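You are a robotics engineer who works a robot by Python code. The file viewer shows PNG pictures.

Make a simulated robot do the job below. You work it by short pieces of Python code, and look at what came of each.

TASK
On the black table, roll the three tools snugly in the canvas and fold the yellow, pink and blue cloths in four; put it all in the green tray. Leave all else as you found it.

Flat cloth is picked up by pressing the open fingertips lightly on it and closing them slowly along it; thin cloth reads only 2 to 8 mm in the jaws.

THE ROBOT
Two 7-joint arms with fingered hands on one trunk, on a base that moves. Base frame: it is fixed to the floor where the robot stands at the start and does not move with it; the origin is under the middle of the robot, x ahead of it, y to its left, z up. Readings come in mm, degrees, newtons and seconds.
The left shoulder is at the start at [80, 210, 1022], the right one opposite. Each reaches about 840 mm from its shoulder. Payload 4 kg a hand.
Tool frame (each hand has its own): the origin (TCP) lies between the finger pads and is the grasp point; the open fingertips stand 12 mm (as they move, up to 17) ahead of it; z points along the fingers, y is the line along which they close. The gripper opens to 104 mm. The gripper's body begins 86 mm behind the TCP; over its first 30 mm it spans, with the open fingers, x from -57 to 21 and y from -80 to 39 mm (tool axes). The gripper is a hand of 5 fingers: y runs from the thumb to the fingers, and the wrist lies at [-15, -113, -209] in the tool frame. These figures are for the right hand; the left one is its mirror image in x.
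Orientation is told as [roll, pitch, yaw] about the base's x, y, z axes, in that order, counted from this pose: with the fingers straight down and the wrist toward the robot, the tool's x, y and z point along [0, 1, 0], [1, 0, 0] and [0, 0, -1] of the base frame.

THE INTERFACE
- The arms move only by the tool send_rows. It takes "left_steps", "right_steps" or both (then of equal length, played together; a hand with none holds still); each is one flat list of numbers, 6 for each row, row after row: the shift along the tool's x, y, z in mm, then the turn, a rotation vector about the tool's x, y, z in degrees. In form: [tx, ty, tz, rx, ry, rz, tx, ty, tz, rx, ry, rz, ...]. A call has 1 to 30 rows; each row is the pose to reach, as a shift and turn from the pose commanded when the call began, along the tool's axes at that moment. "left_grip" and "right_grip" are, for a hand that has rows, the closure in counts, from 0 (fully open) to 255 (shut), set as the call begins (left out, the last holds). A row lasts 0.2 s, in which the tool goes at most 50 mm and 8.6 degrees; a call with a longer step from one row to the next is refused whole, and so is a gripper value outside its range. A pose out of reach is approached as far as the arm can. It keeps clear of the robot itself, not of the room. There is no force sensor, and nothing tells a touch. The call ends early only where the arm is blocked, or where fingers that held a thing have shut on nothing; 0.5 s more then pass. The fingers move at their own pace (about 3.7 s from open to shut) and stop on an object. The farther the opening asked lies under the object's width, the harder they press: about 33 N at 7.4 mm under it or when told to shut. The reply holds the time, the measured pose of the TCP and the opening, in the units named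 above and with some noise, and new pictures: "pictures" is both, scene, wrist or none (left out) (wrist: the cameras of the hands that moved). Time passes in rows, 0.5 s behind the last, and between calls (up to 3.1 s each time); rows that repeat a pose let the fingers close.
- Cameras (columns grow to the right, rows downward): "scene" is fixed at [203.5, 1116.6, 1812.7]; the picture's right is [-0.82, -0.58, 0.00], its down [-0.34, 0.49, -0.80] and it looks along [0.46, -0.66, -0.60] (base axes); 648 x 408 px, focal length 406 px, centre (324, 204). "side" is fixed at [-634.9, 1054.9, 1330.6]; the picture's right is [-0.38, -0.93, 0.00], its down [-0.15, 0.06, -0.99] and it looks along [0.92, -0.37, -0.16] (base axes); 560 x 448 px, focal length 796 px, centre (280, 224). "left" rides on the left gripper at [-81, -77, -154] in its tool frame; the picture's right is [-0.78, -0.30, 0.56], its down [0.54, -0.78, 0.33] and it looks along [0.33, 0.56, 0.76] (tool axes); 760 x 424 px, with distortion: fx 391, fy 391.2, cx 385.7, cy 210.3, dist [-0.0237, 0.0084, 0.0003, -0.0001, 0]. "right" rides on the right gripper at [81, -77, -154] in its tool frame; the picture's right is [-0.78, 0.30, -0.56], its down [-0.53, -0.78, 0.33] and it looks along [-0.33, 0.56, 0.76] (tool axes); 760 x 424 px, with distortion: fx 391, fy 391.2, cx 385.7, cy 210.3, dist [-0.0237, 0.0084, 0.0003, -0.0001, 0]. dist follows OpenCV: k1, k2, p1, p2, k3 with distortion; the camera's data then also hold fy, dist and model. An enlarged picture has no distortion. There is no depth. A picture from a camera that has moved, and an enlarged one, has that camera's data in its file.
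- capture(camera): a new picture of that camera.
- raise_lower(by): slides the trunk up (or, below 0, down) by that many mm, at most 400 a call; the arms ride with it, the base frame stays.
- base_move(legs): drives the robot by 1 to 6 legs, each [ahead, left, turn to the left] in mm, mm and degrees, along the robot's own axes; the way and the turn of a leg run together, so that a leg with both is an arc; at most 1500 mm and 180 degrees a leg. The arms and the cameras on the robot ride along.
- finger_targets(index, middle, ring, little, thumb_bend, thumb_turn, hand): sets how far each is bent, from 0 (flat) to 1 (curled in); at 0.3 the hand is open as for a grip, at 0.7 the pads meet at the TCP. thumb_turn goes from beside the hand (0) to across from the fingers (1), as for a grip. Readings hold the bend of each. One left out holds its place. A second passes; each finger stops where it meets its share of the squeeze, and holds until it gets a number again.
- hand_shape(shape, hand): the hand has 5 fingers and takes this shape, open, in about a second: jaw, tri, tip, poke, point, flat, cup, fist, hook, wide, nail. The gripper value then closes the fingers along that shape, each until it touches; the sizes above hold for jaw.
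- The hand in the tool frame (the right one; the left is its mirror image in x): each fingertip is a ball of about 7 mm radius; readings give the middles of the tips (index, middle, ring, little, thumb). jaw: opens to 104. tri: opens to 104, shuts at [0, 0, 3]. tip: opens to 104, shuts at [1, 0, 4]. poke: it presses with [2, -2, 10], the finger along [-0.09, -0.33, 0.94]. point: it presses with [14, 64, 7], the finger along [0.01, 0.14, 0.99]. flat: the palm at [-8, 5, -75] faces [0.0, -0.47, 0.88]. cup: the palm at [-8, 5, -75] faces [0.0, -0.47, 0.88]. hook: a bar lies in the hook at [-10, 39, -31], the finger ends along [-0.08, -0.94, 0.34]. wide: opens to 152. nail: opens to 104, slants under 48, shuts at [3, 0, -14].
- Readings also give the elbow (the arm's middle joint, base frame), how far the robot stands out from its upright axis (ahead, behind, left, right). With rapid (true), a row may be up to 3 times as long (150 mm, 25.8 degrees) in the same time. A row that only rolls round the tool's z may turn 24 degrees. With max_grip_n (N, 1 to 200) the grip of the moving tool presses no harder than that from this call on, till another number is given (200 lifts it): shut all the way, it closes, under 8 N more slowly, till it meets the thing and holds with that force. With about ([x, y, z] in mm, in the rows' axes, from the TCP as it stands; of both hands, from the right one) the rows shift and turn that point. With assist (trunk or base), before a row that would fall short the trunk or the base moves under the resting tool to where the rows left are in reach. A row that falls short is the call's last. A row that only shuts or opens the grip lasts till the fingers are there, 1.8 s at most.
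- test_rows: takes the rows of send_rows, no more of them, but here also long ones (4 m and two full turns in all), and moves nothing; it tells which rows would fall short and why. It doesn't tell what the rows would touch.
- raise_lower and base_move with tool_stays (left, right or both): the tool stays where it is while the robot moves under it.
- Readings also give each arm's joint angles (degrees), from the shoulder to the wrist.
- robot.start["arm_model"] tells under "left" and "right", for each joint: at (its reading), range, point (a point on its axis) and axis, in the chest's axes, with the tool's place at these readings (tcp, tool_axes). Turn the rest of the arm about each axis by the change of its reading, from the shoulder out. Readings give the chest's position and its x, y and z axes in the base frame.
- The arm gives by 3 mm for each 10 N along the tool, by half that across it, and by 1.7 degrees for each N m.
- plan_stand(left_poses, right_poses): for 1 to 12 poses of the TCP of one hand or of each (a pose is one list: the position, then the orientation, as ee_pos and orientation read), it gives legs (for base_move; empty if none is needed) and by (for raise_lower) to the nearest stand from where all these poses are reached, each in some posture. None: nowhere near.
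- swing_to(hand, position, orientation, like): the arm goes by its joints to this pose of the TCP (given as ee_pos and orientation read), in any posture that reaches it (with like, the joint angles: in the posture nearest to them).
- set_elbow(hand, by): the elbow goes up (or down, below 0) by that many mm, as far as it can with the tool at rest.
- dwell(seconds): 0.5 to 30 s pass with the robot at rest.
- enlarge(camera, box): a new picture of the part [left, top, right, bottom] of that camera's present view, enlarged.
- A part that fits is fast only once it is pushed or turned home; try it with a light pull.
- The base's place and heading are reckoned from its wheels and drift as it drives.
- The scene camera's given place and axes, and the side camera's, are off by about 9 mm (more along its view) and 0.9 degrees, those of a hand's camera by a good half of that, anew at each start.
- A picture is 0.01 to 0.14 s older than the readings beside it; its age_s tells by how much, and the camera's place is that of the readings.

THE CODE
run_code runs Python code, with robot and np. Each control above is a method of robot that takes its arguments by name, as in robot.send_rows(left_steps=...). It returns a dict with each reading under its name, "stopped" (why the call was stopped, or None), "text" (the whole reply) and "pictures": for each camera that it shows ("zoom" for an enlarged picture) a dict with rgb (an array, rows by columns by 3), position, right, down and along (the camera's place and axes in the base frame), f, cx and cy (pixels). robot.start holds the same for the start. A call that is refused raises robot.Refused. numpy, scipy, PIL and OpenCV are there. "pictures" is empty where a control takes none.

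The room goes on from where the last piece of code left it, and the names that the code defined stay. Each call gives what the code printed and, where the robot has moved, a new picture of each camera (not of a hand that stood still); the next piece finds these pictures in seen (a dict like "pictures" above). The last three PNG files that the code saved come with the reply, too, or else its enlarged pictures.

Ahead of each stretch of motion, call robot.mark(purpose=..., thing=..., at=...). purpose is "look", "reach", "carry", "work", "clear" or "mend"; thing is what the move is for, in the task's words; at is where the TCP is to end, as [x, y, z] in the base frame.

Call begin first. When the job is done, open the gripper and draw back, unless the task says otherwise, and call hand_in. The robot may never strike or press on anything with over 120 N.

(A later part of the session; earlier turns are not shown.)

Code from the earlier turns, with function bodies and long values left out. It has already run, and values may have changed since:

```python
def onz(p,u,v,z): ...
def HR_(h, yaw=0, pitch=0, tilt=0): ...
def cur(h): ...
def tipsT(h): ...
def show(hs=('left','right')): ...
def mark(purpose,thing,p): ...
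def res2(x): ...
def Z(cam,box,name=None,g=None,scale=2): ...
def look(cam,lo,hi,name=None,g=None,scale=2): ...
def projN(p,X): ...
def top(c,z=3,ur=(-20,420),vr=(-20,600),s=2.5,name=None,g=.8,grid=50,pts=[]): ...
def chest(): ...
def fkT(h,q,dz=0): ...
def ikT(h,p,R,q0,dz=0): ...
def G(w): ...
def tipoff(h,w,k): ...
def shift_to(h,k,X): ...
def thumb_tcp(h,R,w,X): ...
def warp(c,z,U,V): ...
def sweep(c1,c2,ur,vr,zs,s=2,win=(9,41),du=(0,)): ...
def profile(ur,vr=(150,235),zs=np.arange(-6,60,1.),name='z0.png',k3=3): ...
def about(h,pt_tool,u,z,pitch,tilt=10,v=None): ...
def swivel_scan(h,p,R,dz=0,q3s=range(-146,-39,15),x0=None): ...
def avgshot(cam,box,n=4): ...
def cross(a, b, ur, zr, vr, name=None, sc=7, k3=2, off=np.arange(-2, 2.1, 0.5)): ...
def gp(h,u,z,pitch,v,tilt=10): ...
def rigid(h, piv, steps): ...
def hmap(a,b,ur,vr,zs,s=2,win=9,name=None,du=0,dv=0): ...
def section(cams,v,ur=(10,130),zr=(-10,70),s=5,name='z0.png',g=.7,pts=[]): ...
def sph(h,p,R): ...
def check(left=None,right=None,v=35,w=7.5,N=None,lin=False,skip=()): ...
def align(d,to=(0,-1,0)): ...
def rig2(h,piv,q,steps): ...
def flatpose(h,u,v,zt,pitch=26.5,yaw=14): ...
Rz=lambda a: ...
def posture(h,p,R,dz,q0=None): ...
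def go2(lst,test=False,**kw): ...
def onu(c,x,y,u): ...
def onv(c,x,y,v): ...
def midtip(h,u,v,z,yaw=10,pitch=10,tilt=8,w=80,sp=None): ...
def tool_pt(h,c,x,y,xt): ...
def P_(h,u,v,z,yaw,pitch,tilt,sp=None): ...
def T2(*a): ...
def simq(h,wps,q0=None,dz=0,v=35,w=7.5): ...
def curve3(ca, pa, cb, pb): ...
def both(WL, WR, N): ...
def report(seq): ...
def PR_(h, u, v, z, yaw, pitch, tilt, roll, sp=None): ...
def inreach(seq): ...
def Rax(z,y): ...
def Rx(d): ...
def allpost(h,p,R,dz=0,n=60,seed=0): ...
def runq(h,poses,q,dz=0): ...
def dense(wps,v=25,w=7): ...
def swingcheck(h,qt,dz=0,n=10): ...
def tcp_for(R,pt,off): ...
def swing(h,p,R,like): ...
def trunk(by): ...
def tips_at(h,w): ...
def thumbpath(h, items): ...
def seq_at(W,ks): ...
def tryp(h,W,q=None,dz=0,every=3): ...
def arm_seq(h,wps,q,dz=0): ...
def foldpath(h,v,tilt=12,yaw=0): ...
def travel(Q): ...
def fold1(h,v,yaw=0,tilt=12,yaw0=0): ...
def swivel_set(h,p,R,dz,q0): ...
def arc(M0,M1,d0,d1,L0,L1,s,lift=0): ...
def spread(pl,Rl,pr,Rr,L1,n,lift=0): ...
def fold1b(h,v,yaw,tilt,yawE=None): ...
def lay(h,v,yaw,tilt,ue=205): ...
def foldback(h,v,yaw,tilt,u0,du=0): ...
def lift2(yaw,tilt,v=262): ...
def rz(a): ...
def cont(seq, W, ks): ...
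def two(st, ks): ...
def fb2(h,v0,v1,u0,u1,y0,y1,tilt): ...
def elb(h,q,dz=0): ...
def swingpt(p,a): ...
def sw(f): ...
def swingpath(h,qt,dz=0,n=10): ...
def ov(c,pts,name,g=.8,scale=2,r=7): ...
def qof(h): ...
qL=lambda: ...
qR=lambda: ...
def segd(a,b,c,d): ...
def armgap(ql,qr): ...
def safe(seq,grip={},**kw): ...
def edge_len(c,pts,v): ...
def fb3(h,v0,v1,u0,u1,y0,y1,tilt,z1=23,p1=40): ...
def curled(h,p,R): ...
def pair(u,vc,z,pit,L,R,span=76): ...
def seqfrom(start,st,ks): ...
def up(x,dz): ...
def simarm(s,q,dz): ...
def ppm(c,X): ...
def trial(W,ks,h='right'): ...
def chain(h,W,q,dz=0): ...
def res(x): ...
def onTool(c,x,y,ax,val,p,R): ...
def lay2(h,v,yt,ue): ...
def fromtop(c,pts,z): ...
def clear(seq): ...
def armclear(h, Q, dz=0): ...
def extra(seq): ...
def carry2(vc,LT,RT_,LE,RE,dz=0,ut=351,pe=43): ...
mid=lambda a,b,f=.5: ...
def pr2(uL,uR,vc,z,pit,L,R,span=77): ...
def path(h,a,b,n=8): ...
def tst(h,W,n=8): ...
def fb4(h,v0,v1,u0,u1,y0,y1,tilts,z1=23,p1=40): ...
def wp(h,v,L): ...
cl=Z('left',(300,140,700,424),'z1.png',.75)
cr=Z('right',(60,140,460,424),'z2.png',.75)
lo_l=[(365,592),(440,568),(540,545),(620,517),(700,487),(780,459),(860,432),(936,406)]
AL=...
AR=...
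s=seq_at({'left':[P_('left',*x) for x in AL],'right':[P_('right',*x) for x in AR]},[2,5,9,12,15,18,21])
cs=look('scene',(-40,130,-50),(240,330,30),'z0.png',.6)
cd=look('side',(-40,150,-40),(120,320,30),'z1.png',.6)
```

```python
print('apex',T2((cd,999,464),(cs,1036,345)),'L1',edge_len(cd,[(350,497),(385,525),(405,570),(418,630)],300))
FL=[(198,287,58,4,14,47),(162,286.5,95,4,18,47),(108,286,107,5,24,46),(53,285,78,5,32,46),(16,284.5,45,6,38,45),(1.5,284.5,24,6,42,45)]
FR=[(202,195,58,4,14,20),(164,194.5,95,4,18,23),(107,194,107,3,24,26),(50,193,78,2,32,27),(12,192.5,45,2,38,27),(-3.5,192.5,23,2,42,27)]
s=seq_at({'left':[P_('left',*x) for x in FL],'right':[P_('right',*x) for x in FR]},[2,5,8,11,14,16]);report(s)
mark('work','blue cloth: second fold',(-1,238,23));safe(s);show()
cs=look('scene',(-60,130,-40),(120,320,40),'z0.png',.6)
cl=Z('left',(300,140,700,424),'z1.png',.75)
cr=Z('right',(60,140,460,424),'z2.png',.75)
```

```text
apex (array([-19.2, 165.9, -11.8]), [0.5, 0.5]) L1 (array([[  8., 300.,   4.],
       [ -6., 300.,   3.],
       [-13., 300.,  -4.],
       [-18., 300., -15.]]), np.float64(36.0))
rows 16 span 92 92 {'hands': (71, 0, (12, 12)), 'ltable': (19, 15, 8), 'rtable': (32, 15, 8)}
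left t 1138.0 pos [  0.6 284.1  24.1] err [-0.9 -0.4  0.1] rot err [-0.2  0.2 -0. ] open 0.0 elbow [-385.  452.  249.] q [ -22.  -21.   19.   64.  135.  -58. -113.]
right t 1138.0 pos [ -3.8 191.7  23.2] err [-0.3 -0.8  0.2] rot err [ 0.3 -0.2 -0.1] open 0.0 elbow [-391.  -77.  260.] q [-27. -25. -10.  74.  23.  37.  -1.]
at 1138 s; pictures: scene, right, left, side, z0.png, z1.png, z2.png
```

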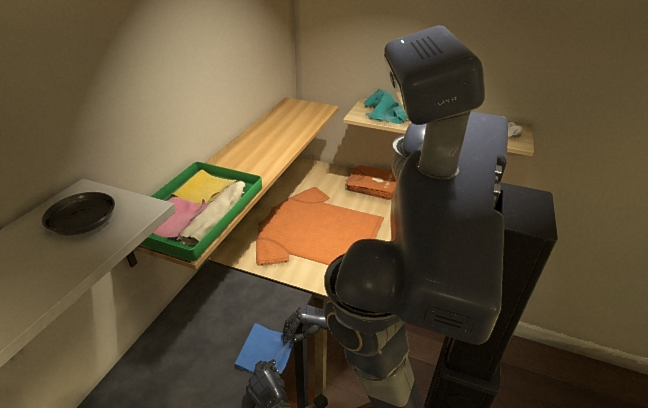

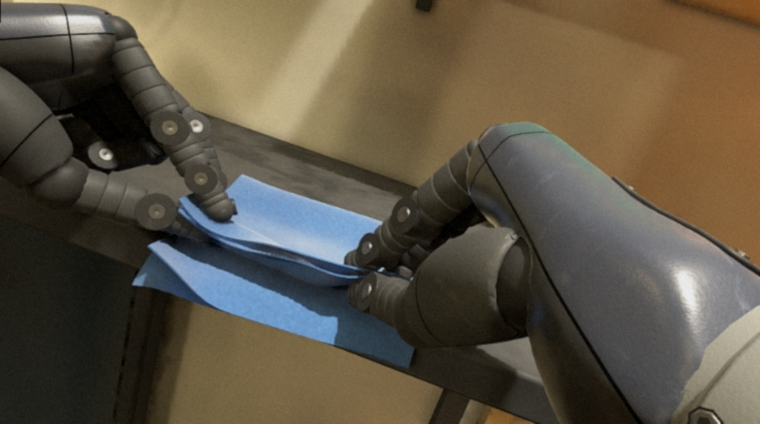

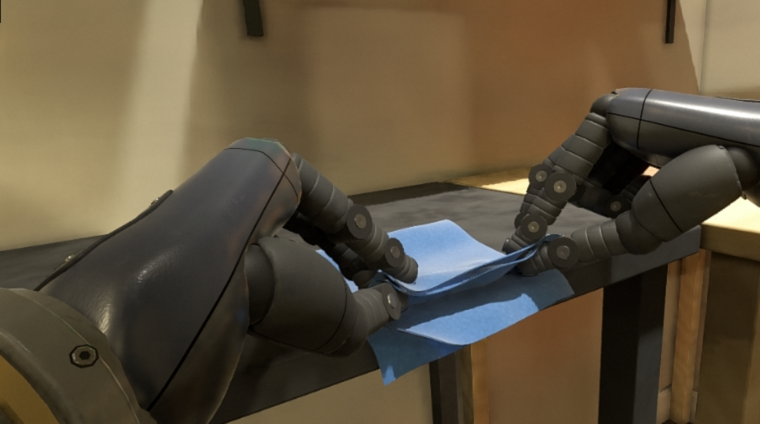

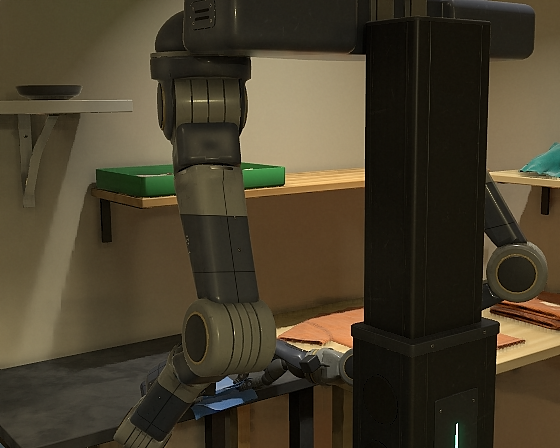

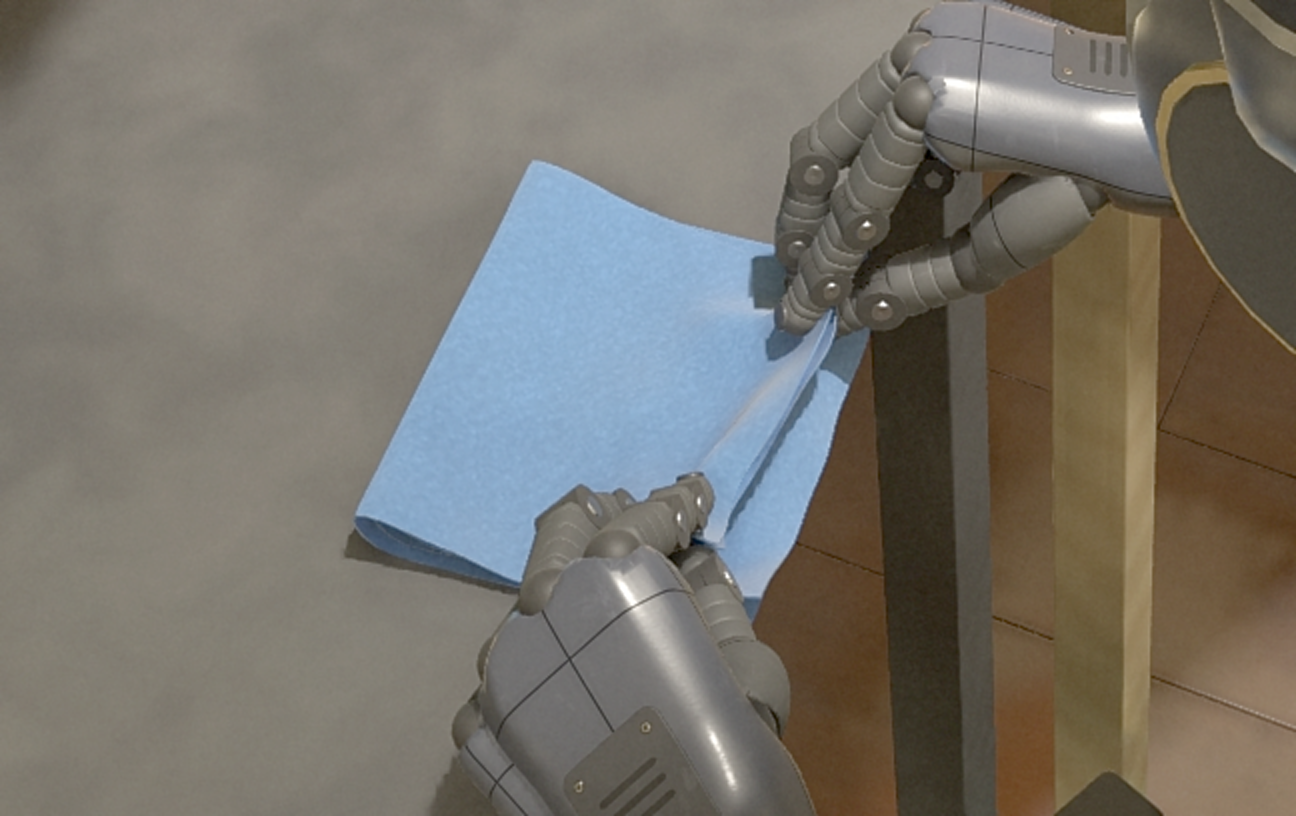

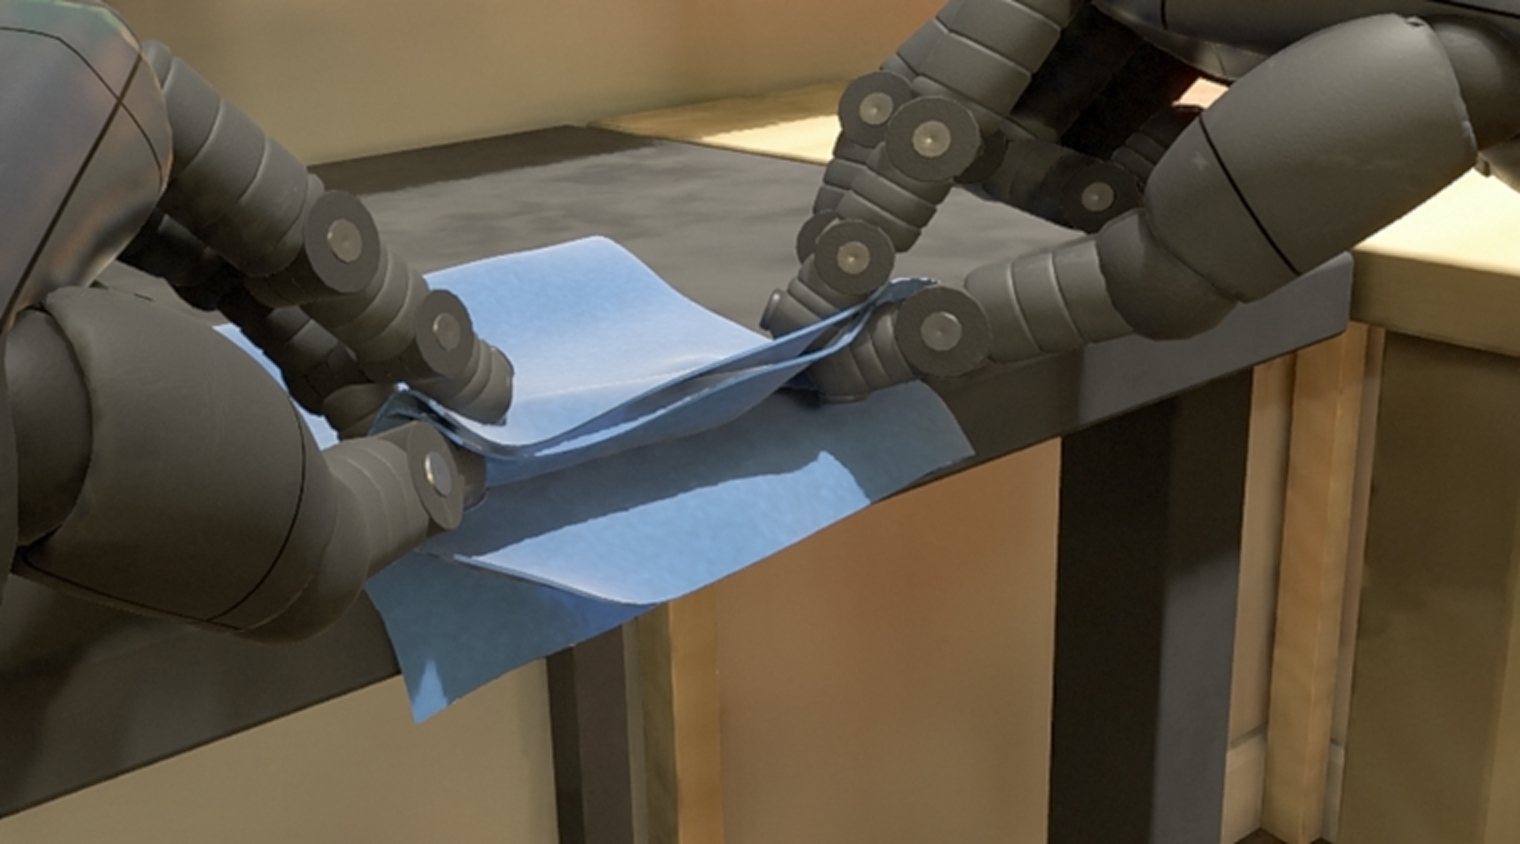

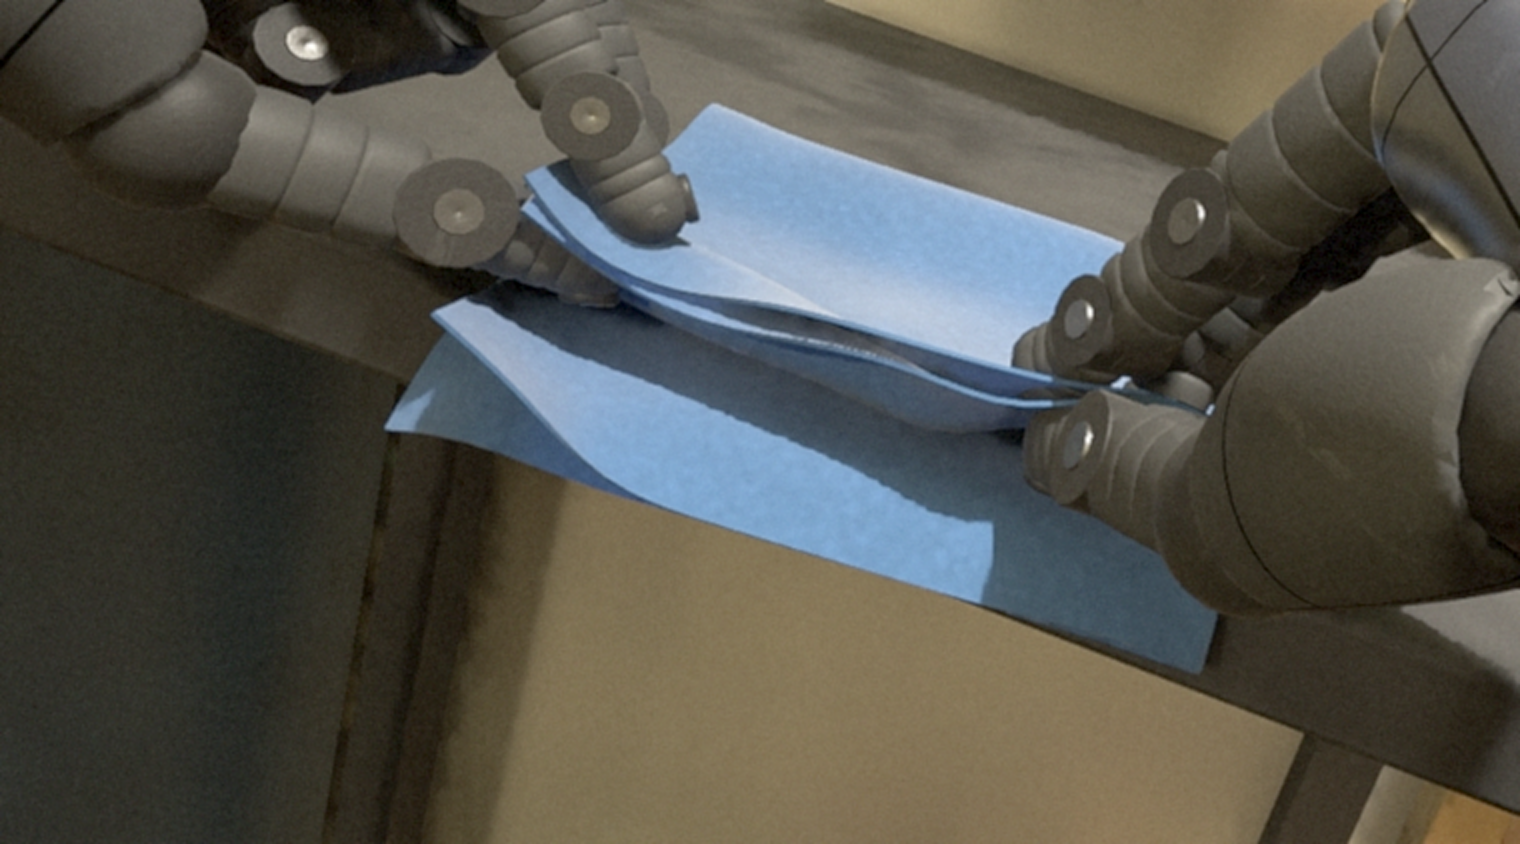

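```python
print('L1',T2((cl,417,723),(cr,385,430)),'L2',T2((cl,455,557),(cr,433,315),(cs,762,597)),'low apex',T2((cl,975,454),(cr,1200,674)))
print('low hem',np.array(curve3(cs,[(790,556),(812,490),(835,420),(865,350)],cl,[(455,557),(560,587),(645,604),(720,578),(800,540),(880,500),(975,454)])))
print('top hem (upper)',np.array(curve3(cs,[(722,545),(735,490),(765,440),(800,385),(832,320)],cl,[(403,388),(450,425),(505,450),(580,424),(680,377),(780,342),(865,308),(895,283),(940,282)])))
print('far L',T2((cr,714,104),(cs,357,517)),'far R',T2((cl,600,237),(cs,537,161)))
print(tipsT('left')[[0,1,4]].round(1),tipsT('right')[[0,1,4]].round(1))
top(cs,6,(-60,160),(130,330),4,'z0.png',grid=20)
```

```text
L1 (array([-24.7, 299.4, -14.9]), [0.4, 0.4]) L2 (array([-32.1, 290.2,  12.9]), [3.8, 1.8, 2.8]) low apex (array([-12. , 164.2, -11.7]), [0.5, 0.5])
low hem [[-31.4 265.1  -1.7   0.1]
 [-26.3 239.   -7.1   0.1]
 [-22.1 213.5  -8.    0.1]
 [-20.7 187.5  -6.3   0.1]]
top hem (upper) [[-19.6 284.6  27.1   0. ]
 [-12.6 262.9  19.9   0.1]
 [-14.8 246.2  23.6   0.2]
 [-17.5 226.6  26.9   0.2]
 [-17.7 202.9  29.3   0. ]]
far L (array([ 90. , 314.2,  20.4]), [0.1, 0.1]) far R (array([104.9, 176.8,  16.5]), [0.4, 0.4])
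[[ -5.3 275.6  26.2]
 [  5.  287.5  16.1]
 [ -6.4 283.5  15.1]] [[ -5.4 202.1  24.8]
 [ -0.6 185.5  16.6]
 [ -8.1 195.3  15.6]]
at 1138 s; pictures: z0.png
```

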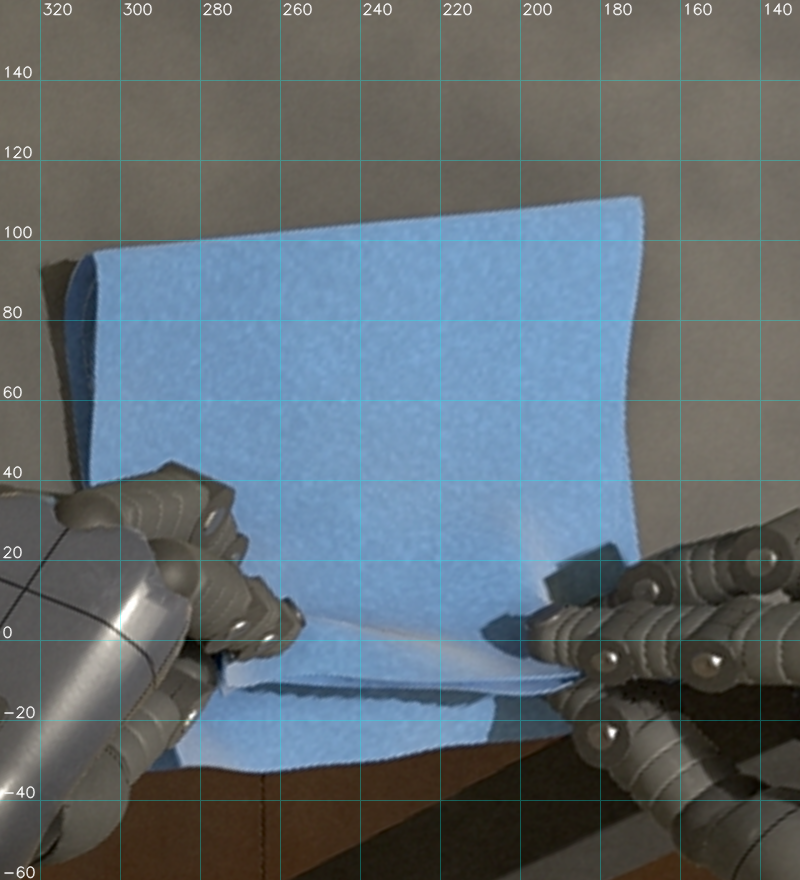

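```python
(pl,RL),(pr_,RR)=cur('left'),cur('right')
s=seq_at({'left':[(pl+[-4,-0.5,-1],RL)],'right':[(pr_+[1,-0.5,-1.5],RR)]},[2]);safe(s)
(pl,RL),(pr_,RR)=cur('left'),cur('right')
tl=pl+RL@tips_at('left',0)[2];tr=pr_+RR@tips_at('right',0)[2];print(tl,tr)
WL=thumbpath('left',[(tl+[-2,1,0],RL,14),(tl+[-10,14,0],RL,31),(tl+[-27,32,0],RL,47),(tl+[-52,38,-6],RL,52)])
WR=thumbpath('right',[(tr+[-1,-1,0],RR,14),(tr+[-10,-6,0],RR,31),(tr+[-29,-16,0],RR,47),(tr+[-47,-18,-6],RR,52)])
s=seq_at({'left':WL,'right':WR},[3,6,9,11]);report(s)
mark('clear','blue cloth',WL[-1][0]);safe(s,{'left':G(54),'right':G(54)});show()
cs=look('scene',(-60,130,-30),(140,320,40));top(cs,6,(-60,160),(130,330),4,'z0.png',grid=20)
cl=Z('left',(340,130,720,424),'z1.png',.7)
cr=Z('right',(60,130,440,424),'z2.png',.7)
```

```text
[ -7.2 282.4  16.1] [ -6.7 193.2  14.2]
rows 11 span 92 145 {'hands': (73, 0, (12, 12)), 'ltable': (19, 0, 8), 'rtable': (32, 0, 8)}
left t 1142.1 pos [-35.6 318.7  35.2] err [-0.4 -1.3  0.8] rot err [-0.2  0.2 -0.2] open 55.2 elbow [-413.  462.  264.] q [ -22.  -27.   23.   68.  135.  -63. -111.]
right t 1142.1 pos [-29.6 173.2  33. ] err [ 0.6 -1.5  0.1] rot err [ 0.2  0.  -0. ] open 54.8 elbow [-411.  -95.  276.] q [-30. -31.  -8.  79.  23.  38.  -1.]
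at 1142 s; pictures: scene, right, left, side, z0.png, z1.png, z2.png
```

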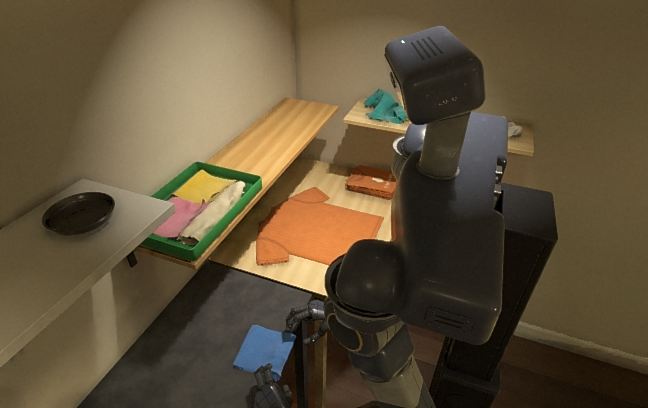

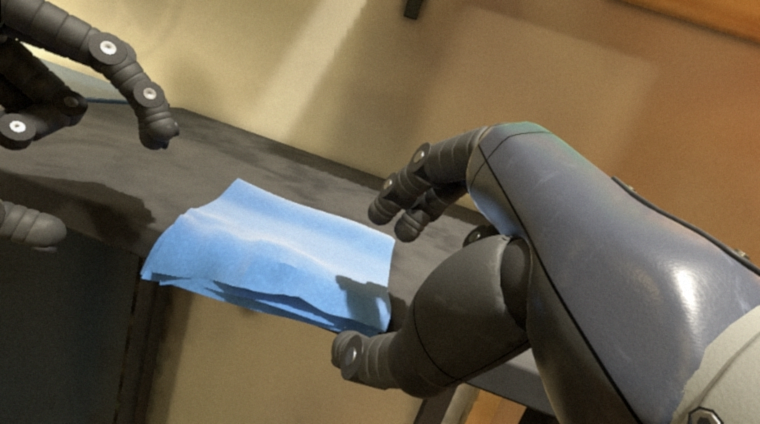

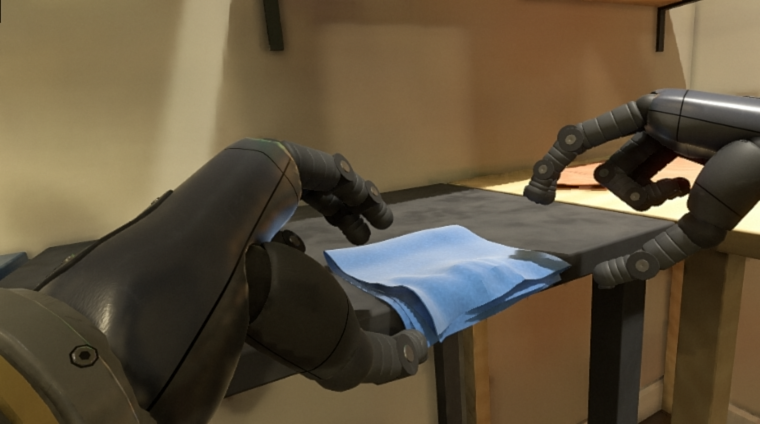

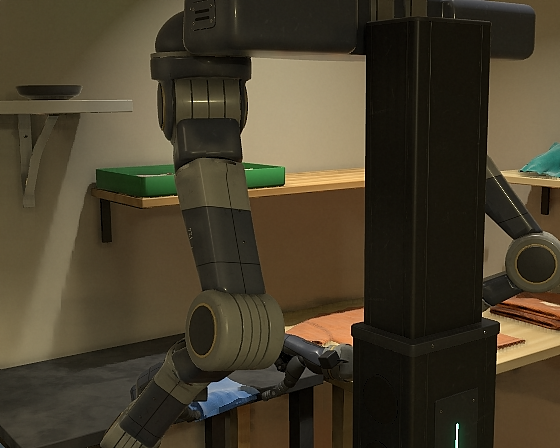

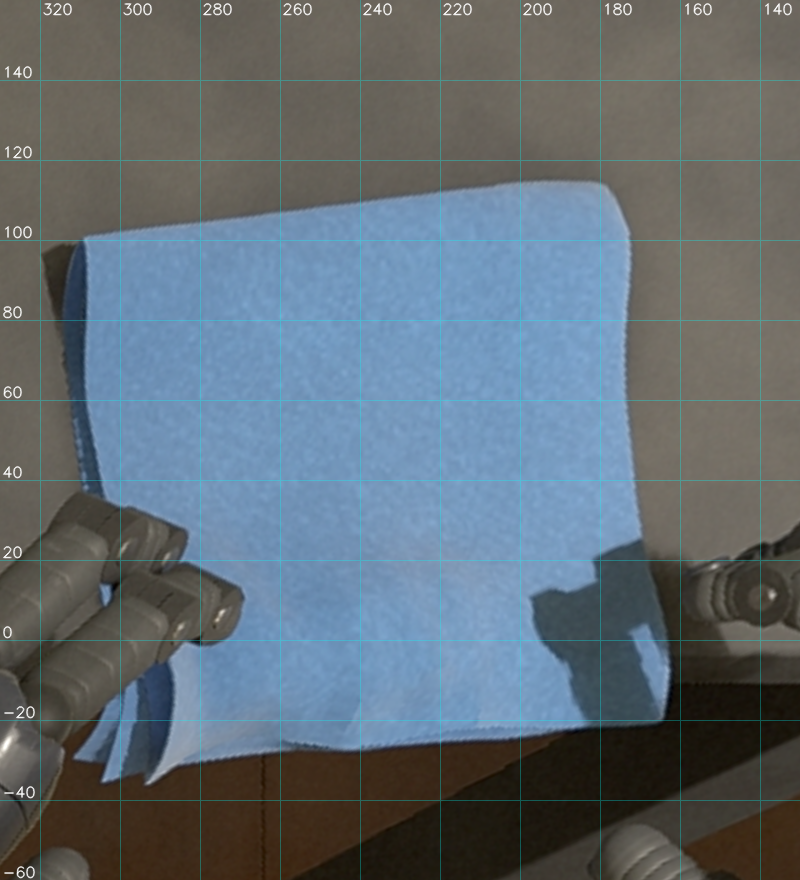

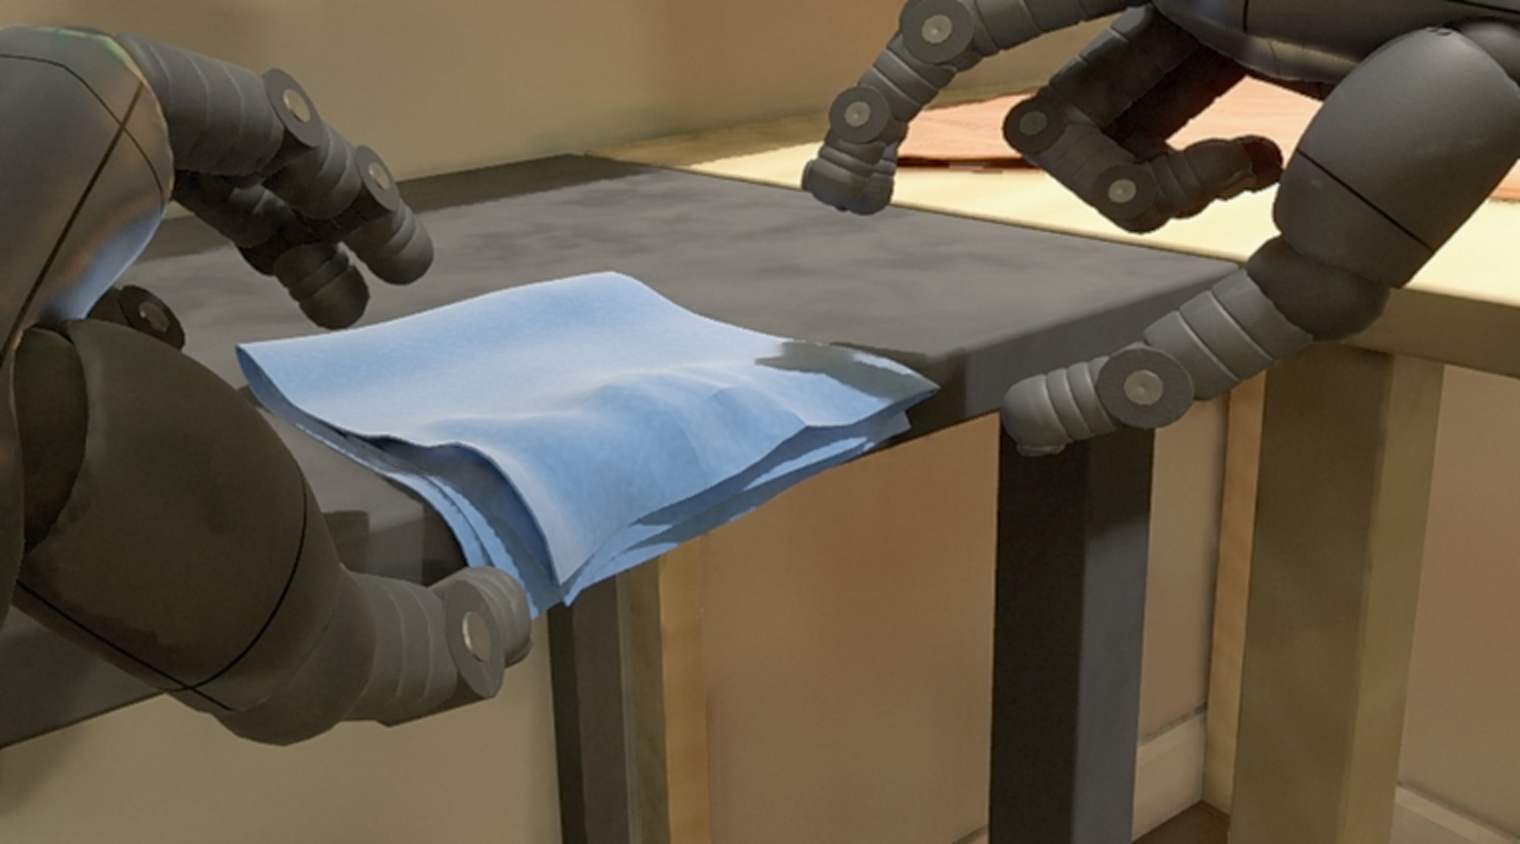

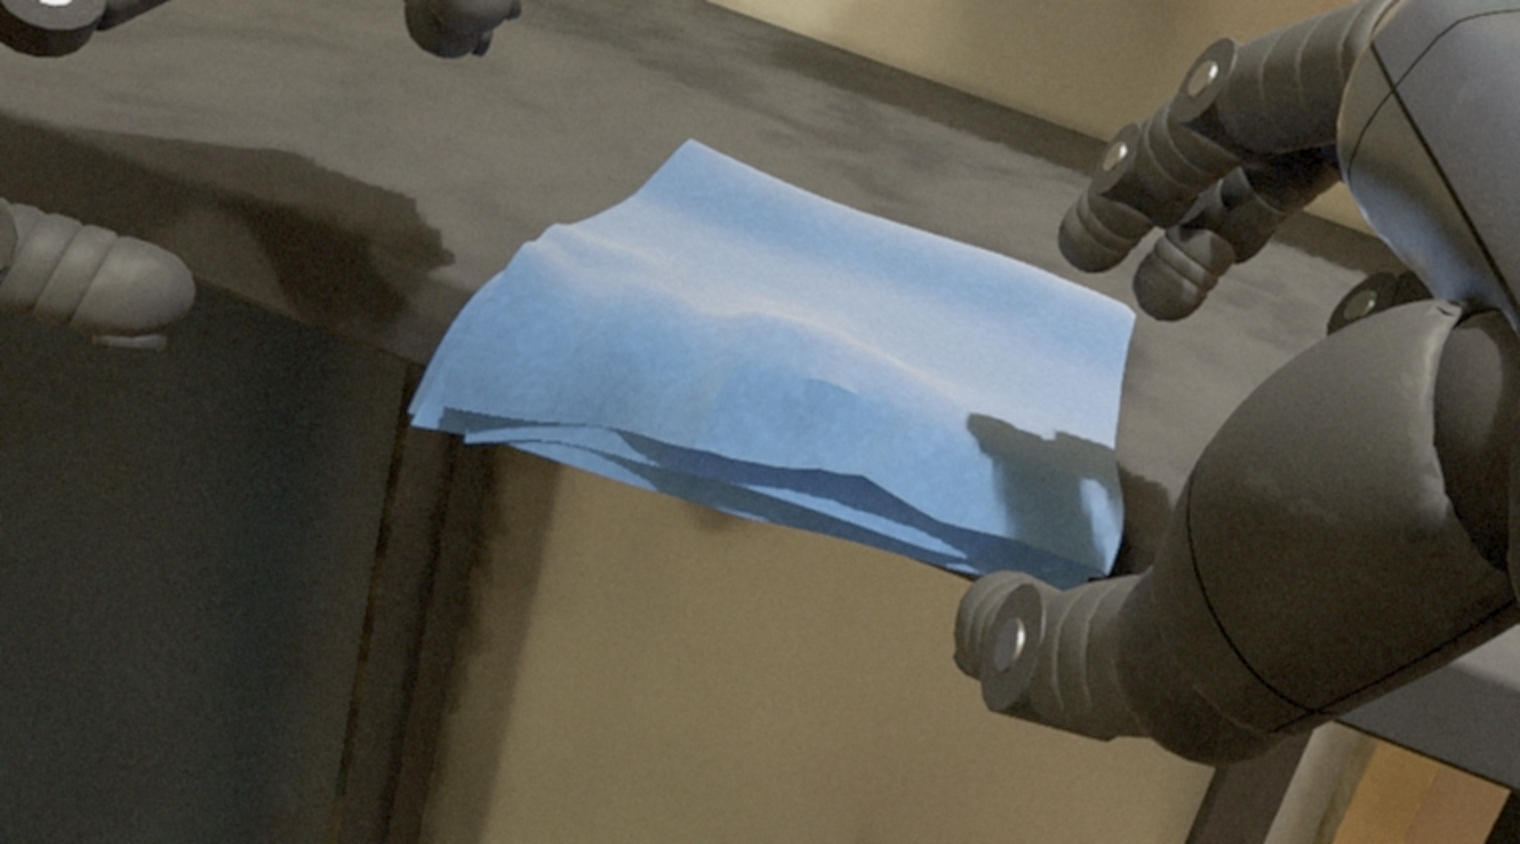

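```python
cd=look('side',(-50,140,-40),(20,320,20),'z1.png',.55)
cs=look('scene',(-50,140,-30),(40,320,20),'z0.png',.6)
cl2=Z('left',(400,230,600,370),'z2.png',.6)
```

```text
at 1142 s; pictures: z1.png, z0.png, z2.png
```

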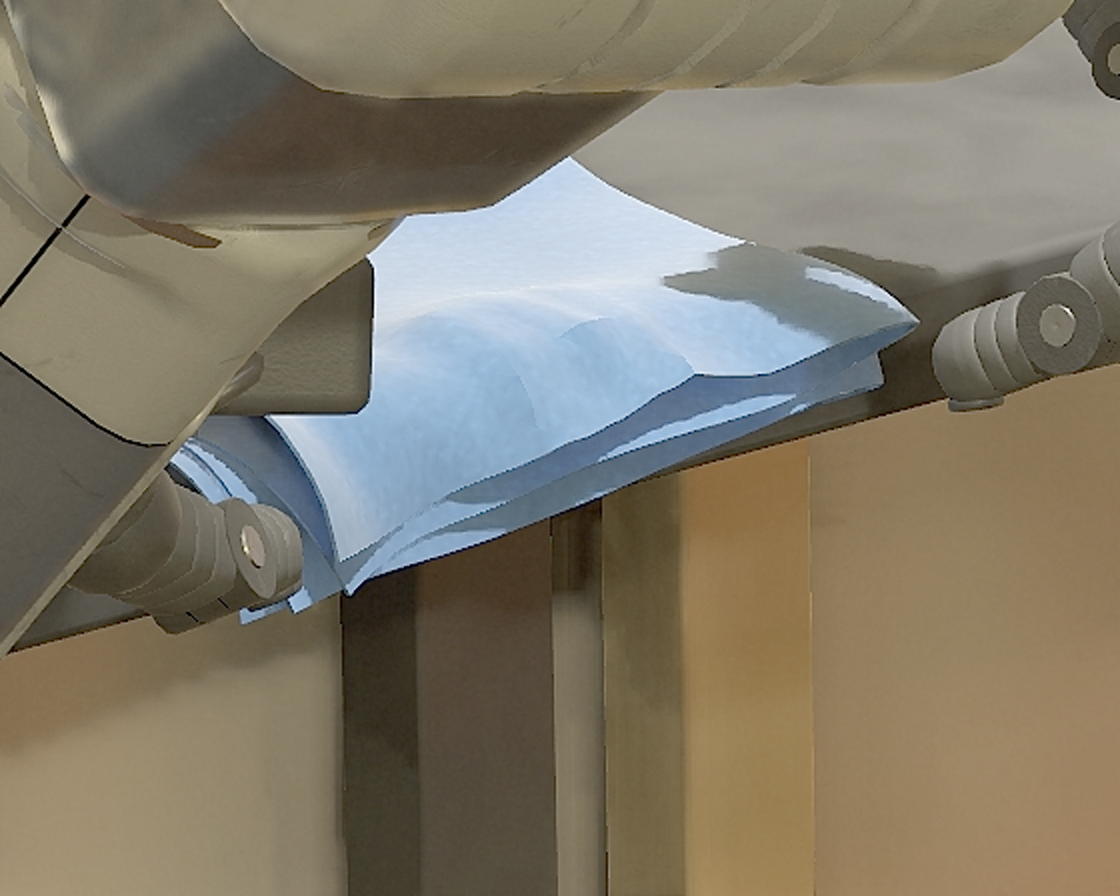

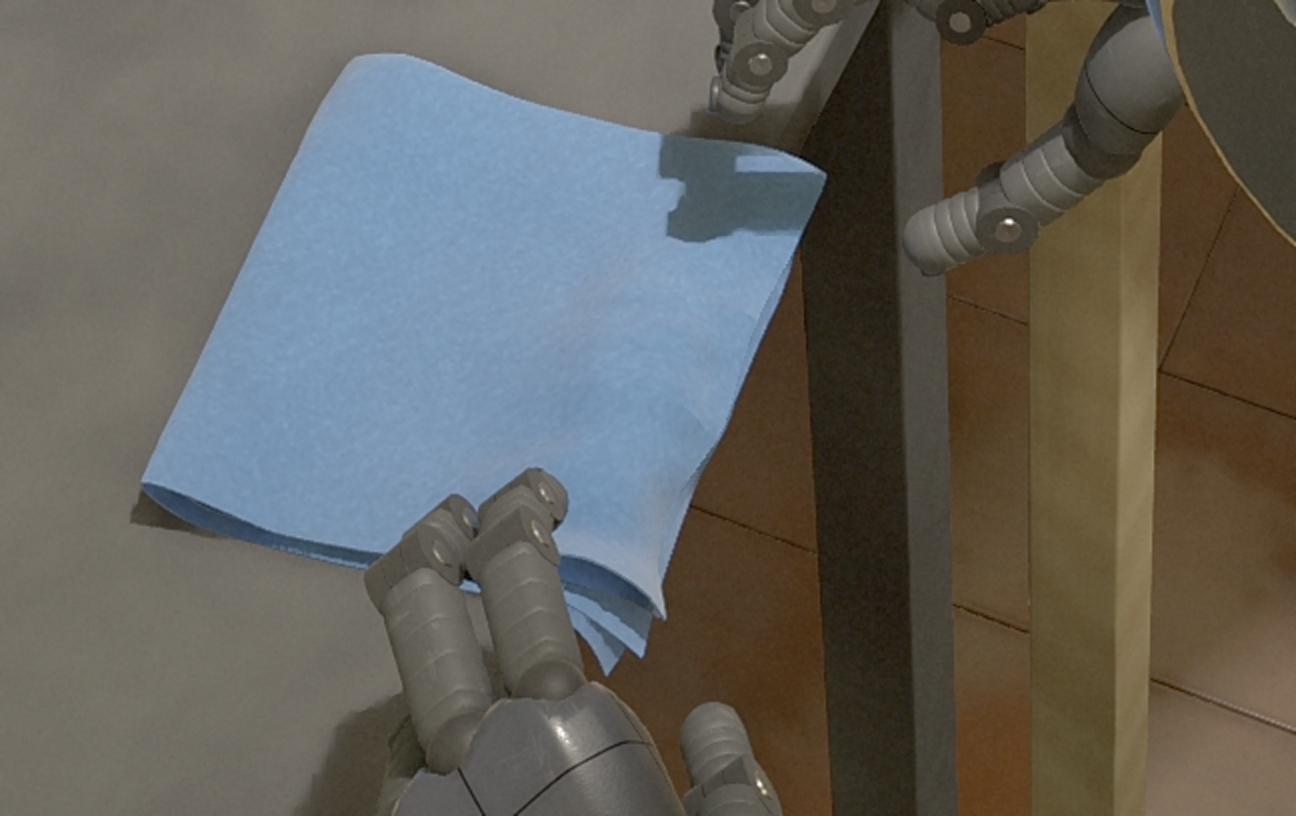

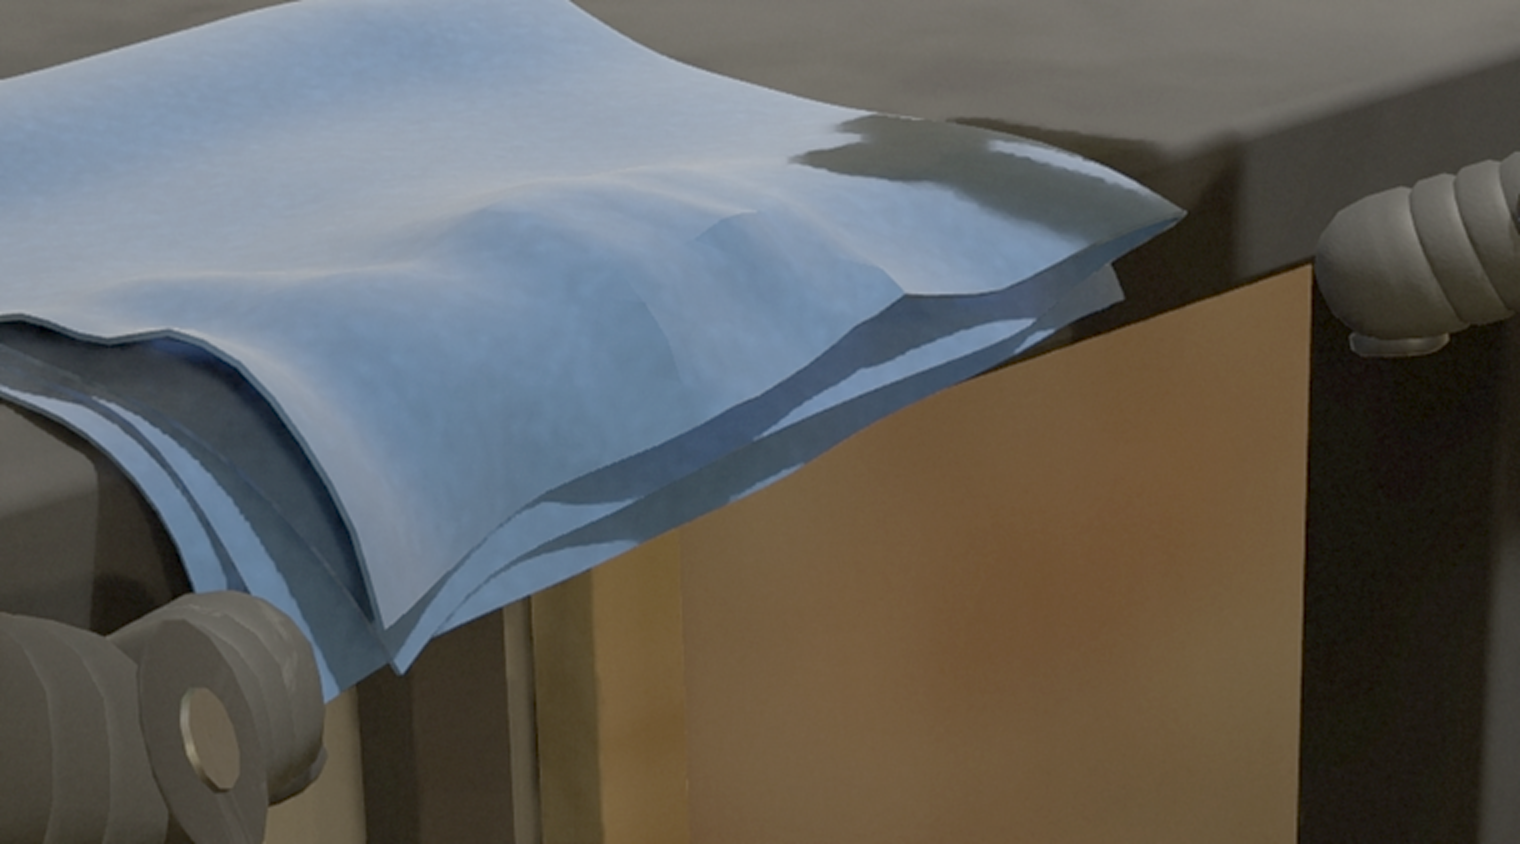

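```python
print('L1',T2((cd,241,625),(cs,609,676)),'L2',T2((cd,295,614),(cs,643,657)),'L3',T2((cd,349,597),(cs,665,618),(cl2,402,674)),'L4',T2((cd,340,562),(cl2,386,630)))
print('held apex',T2((cd,920,321),(cs,826,175)),'low apex',T2((cd,884,385),(cl2,1125,298)))
print('low hem',np.array(curve3(cd,[(400,568),(500,533),(600,497),(700,448),(800,410)],cr,[(412,426),(500,445),(620,480),(720,510),(850,540),(975,575),(1100,612)])))
print('top hem',np.array(curve3(cd,[(450,495),(600,432),(695,375),(770,373),(850,338)],cs,[(665,610),(678,540),(695,480),(725,425),(748,350),(780,275),(800,235),(826,175)])))
w=84;RL=HR_('left',12,68,20);RR=HR_('right',10,68,16);RL0=HR_('left',8,48,34);RR0=HR_('right',6,48,25)
def tp(h,v,R0_,R,dv,ue): return thumbpath(h,[((-68,v+dv,-12),R0_,70),((-58,v+dv*.4,-39),R,w),((ue,v,-40),R,w)])
s=seq_at({'left':tp('left',264,RL0,RL,36,-9),'right':tp('right',187,RR0,RR,-12,-7)},[3,8,12]);report(s);print(inreach(s));simarm(s,{'left':qL(),'right':qR()},0)
```

```text
L1 (array([-21.8, 298.6, -20.6]), [0.1, 0.1]) L2 (array([-28.1, 292.1, -18.2]), [0.2, 0.2]) L3 (array([-28.8, 282.8, -16.2]), [1.3, 0.8, 1.8]) L4 (array([-22.4, 281. , -13.9]), [1.1, 1.1])
held apex (array([-18.2, 160.5,  -0.3]), [0.4, 0.4]) low apex (array([ -2.1, 157. , -17.2]), [0.5, 0.5])
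low hem [[-16.7 265.  -20.5   0. ]
 [-13.9 243.7 -20.4   0. ]
 [  3.2 213.1 -26.9   0. ]
 [-16.3 204.8 -13.6   0. ]
 [-15.7 183.7 -11.8   0. ]]
top hem [[-24.5 259.6  -6.4   0. ]
 [-22.9 228.9  -3.    0. ]
 [-21.4 208.6   2.1   0.1]
 [-19.  192.   -2.2   0.1]
 [-19.4 175.6   0.5   0.1]]
rows 12 span 73 137 {'ltable': (13, 11, 8), 'hands': (39, 11, (0, 0)), 'rtable': (15, 11, 8)}
True
   left (8, np.float64(0.0), 153, 6) [   5.  -11.   -9.   38.  155.  -81. -163.] [-344.  408.  232.]
   right (32, np.float64(0.0), 223, 7) [-25.  -8. -17.  37.  18.  78.  -5.] [-315.  -39.  228.]
at 1142 s; pictures: scene, side
```

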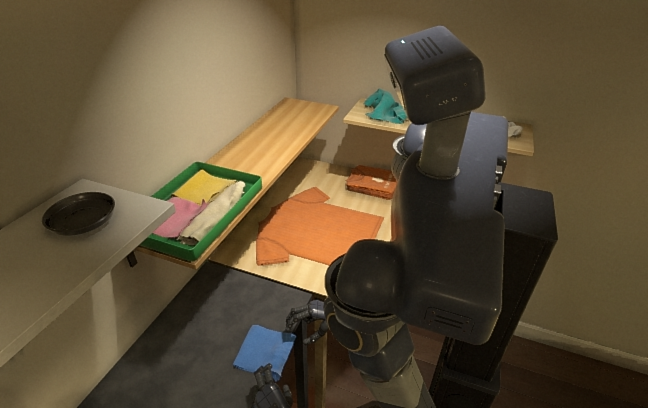

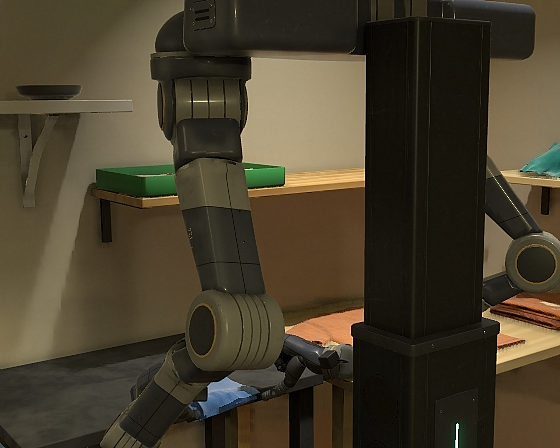

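```python
w=80
def tp(h,v,R0_,R,dv,zl,ze): return thumbpath(h,[((-68,v+dv,-12),R0_,68),((-58,v+dv*.4,zl+1),R,w),((-20,v,zl),R,w),((-9.5,v,zl+2),R,w),((-9,v,ze),R,w)])
s=seq_at({'left':tp('left',264,RL0,RL,36,-38,-27),'right':tp('right',187,RR0,RR,-12,-34,-22)},[3,8,11,13,15]);report(s)
mark('reach','blue cloth: all four layers at the table edge',s['left'][-1][0]);safe(s,{'left':G(79),'right':G(79)});show();print(tipsT('left')[[0,1,4]].round(1),tipsT('right')[[0,1,4]].round(1))
cl=Z('left',(360,160,720,424),'z0.png',.55)
cr=Z('right',(40,160,400,424),'z1.png',.55)
cd=look('side',(-50,140,-50),(20,320,20),'z2.png',.55)
```

```text
rows 15 span 73 137 {'ltable': (15, 12, 8), 'hands': (39, 14, (0, 0)), 'rtable': (22, 12, 8)}
left t 1145.5 pos [  5.8 260.2  18.4] err [-0.5 -1.6 -0.2] rot err [-0.   0.3  0.1] open 77.6 elbow [-353.  366.  239.] q [  32.  -16.  -17.   44.  136.  -82. -156.]
right t 1145.5 pos [  6.8 187.5  23.9] err [ 0.5 -1.4  0.3] rot err [0.1 0.1 0.3] open 82.2 elbow [-334.  -47.  233.] q [-26. -12. -13.  45.  15.  74.  -5.]
[[ 22.  247.2  61.8]
 [ 30.6 262.   59. ]
 [ -9.5 262.5 -27.2]] [[ 24.  199.7  67. ]
 [ 31.  183.9  65.4]
 [ -8.9 185.9 -22. ]]
at 1146 s; pictures: scene, right, left, side, z0.png, z1.png, z2.png
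```

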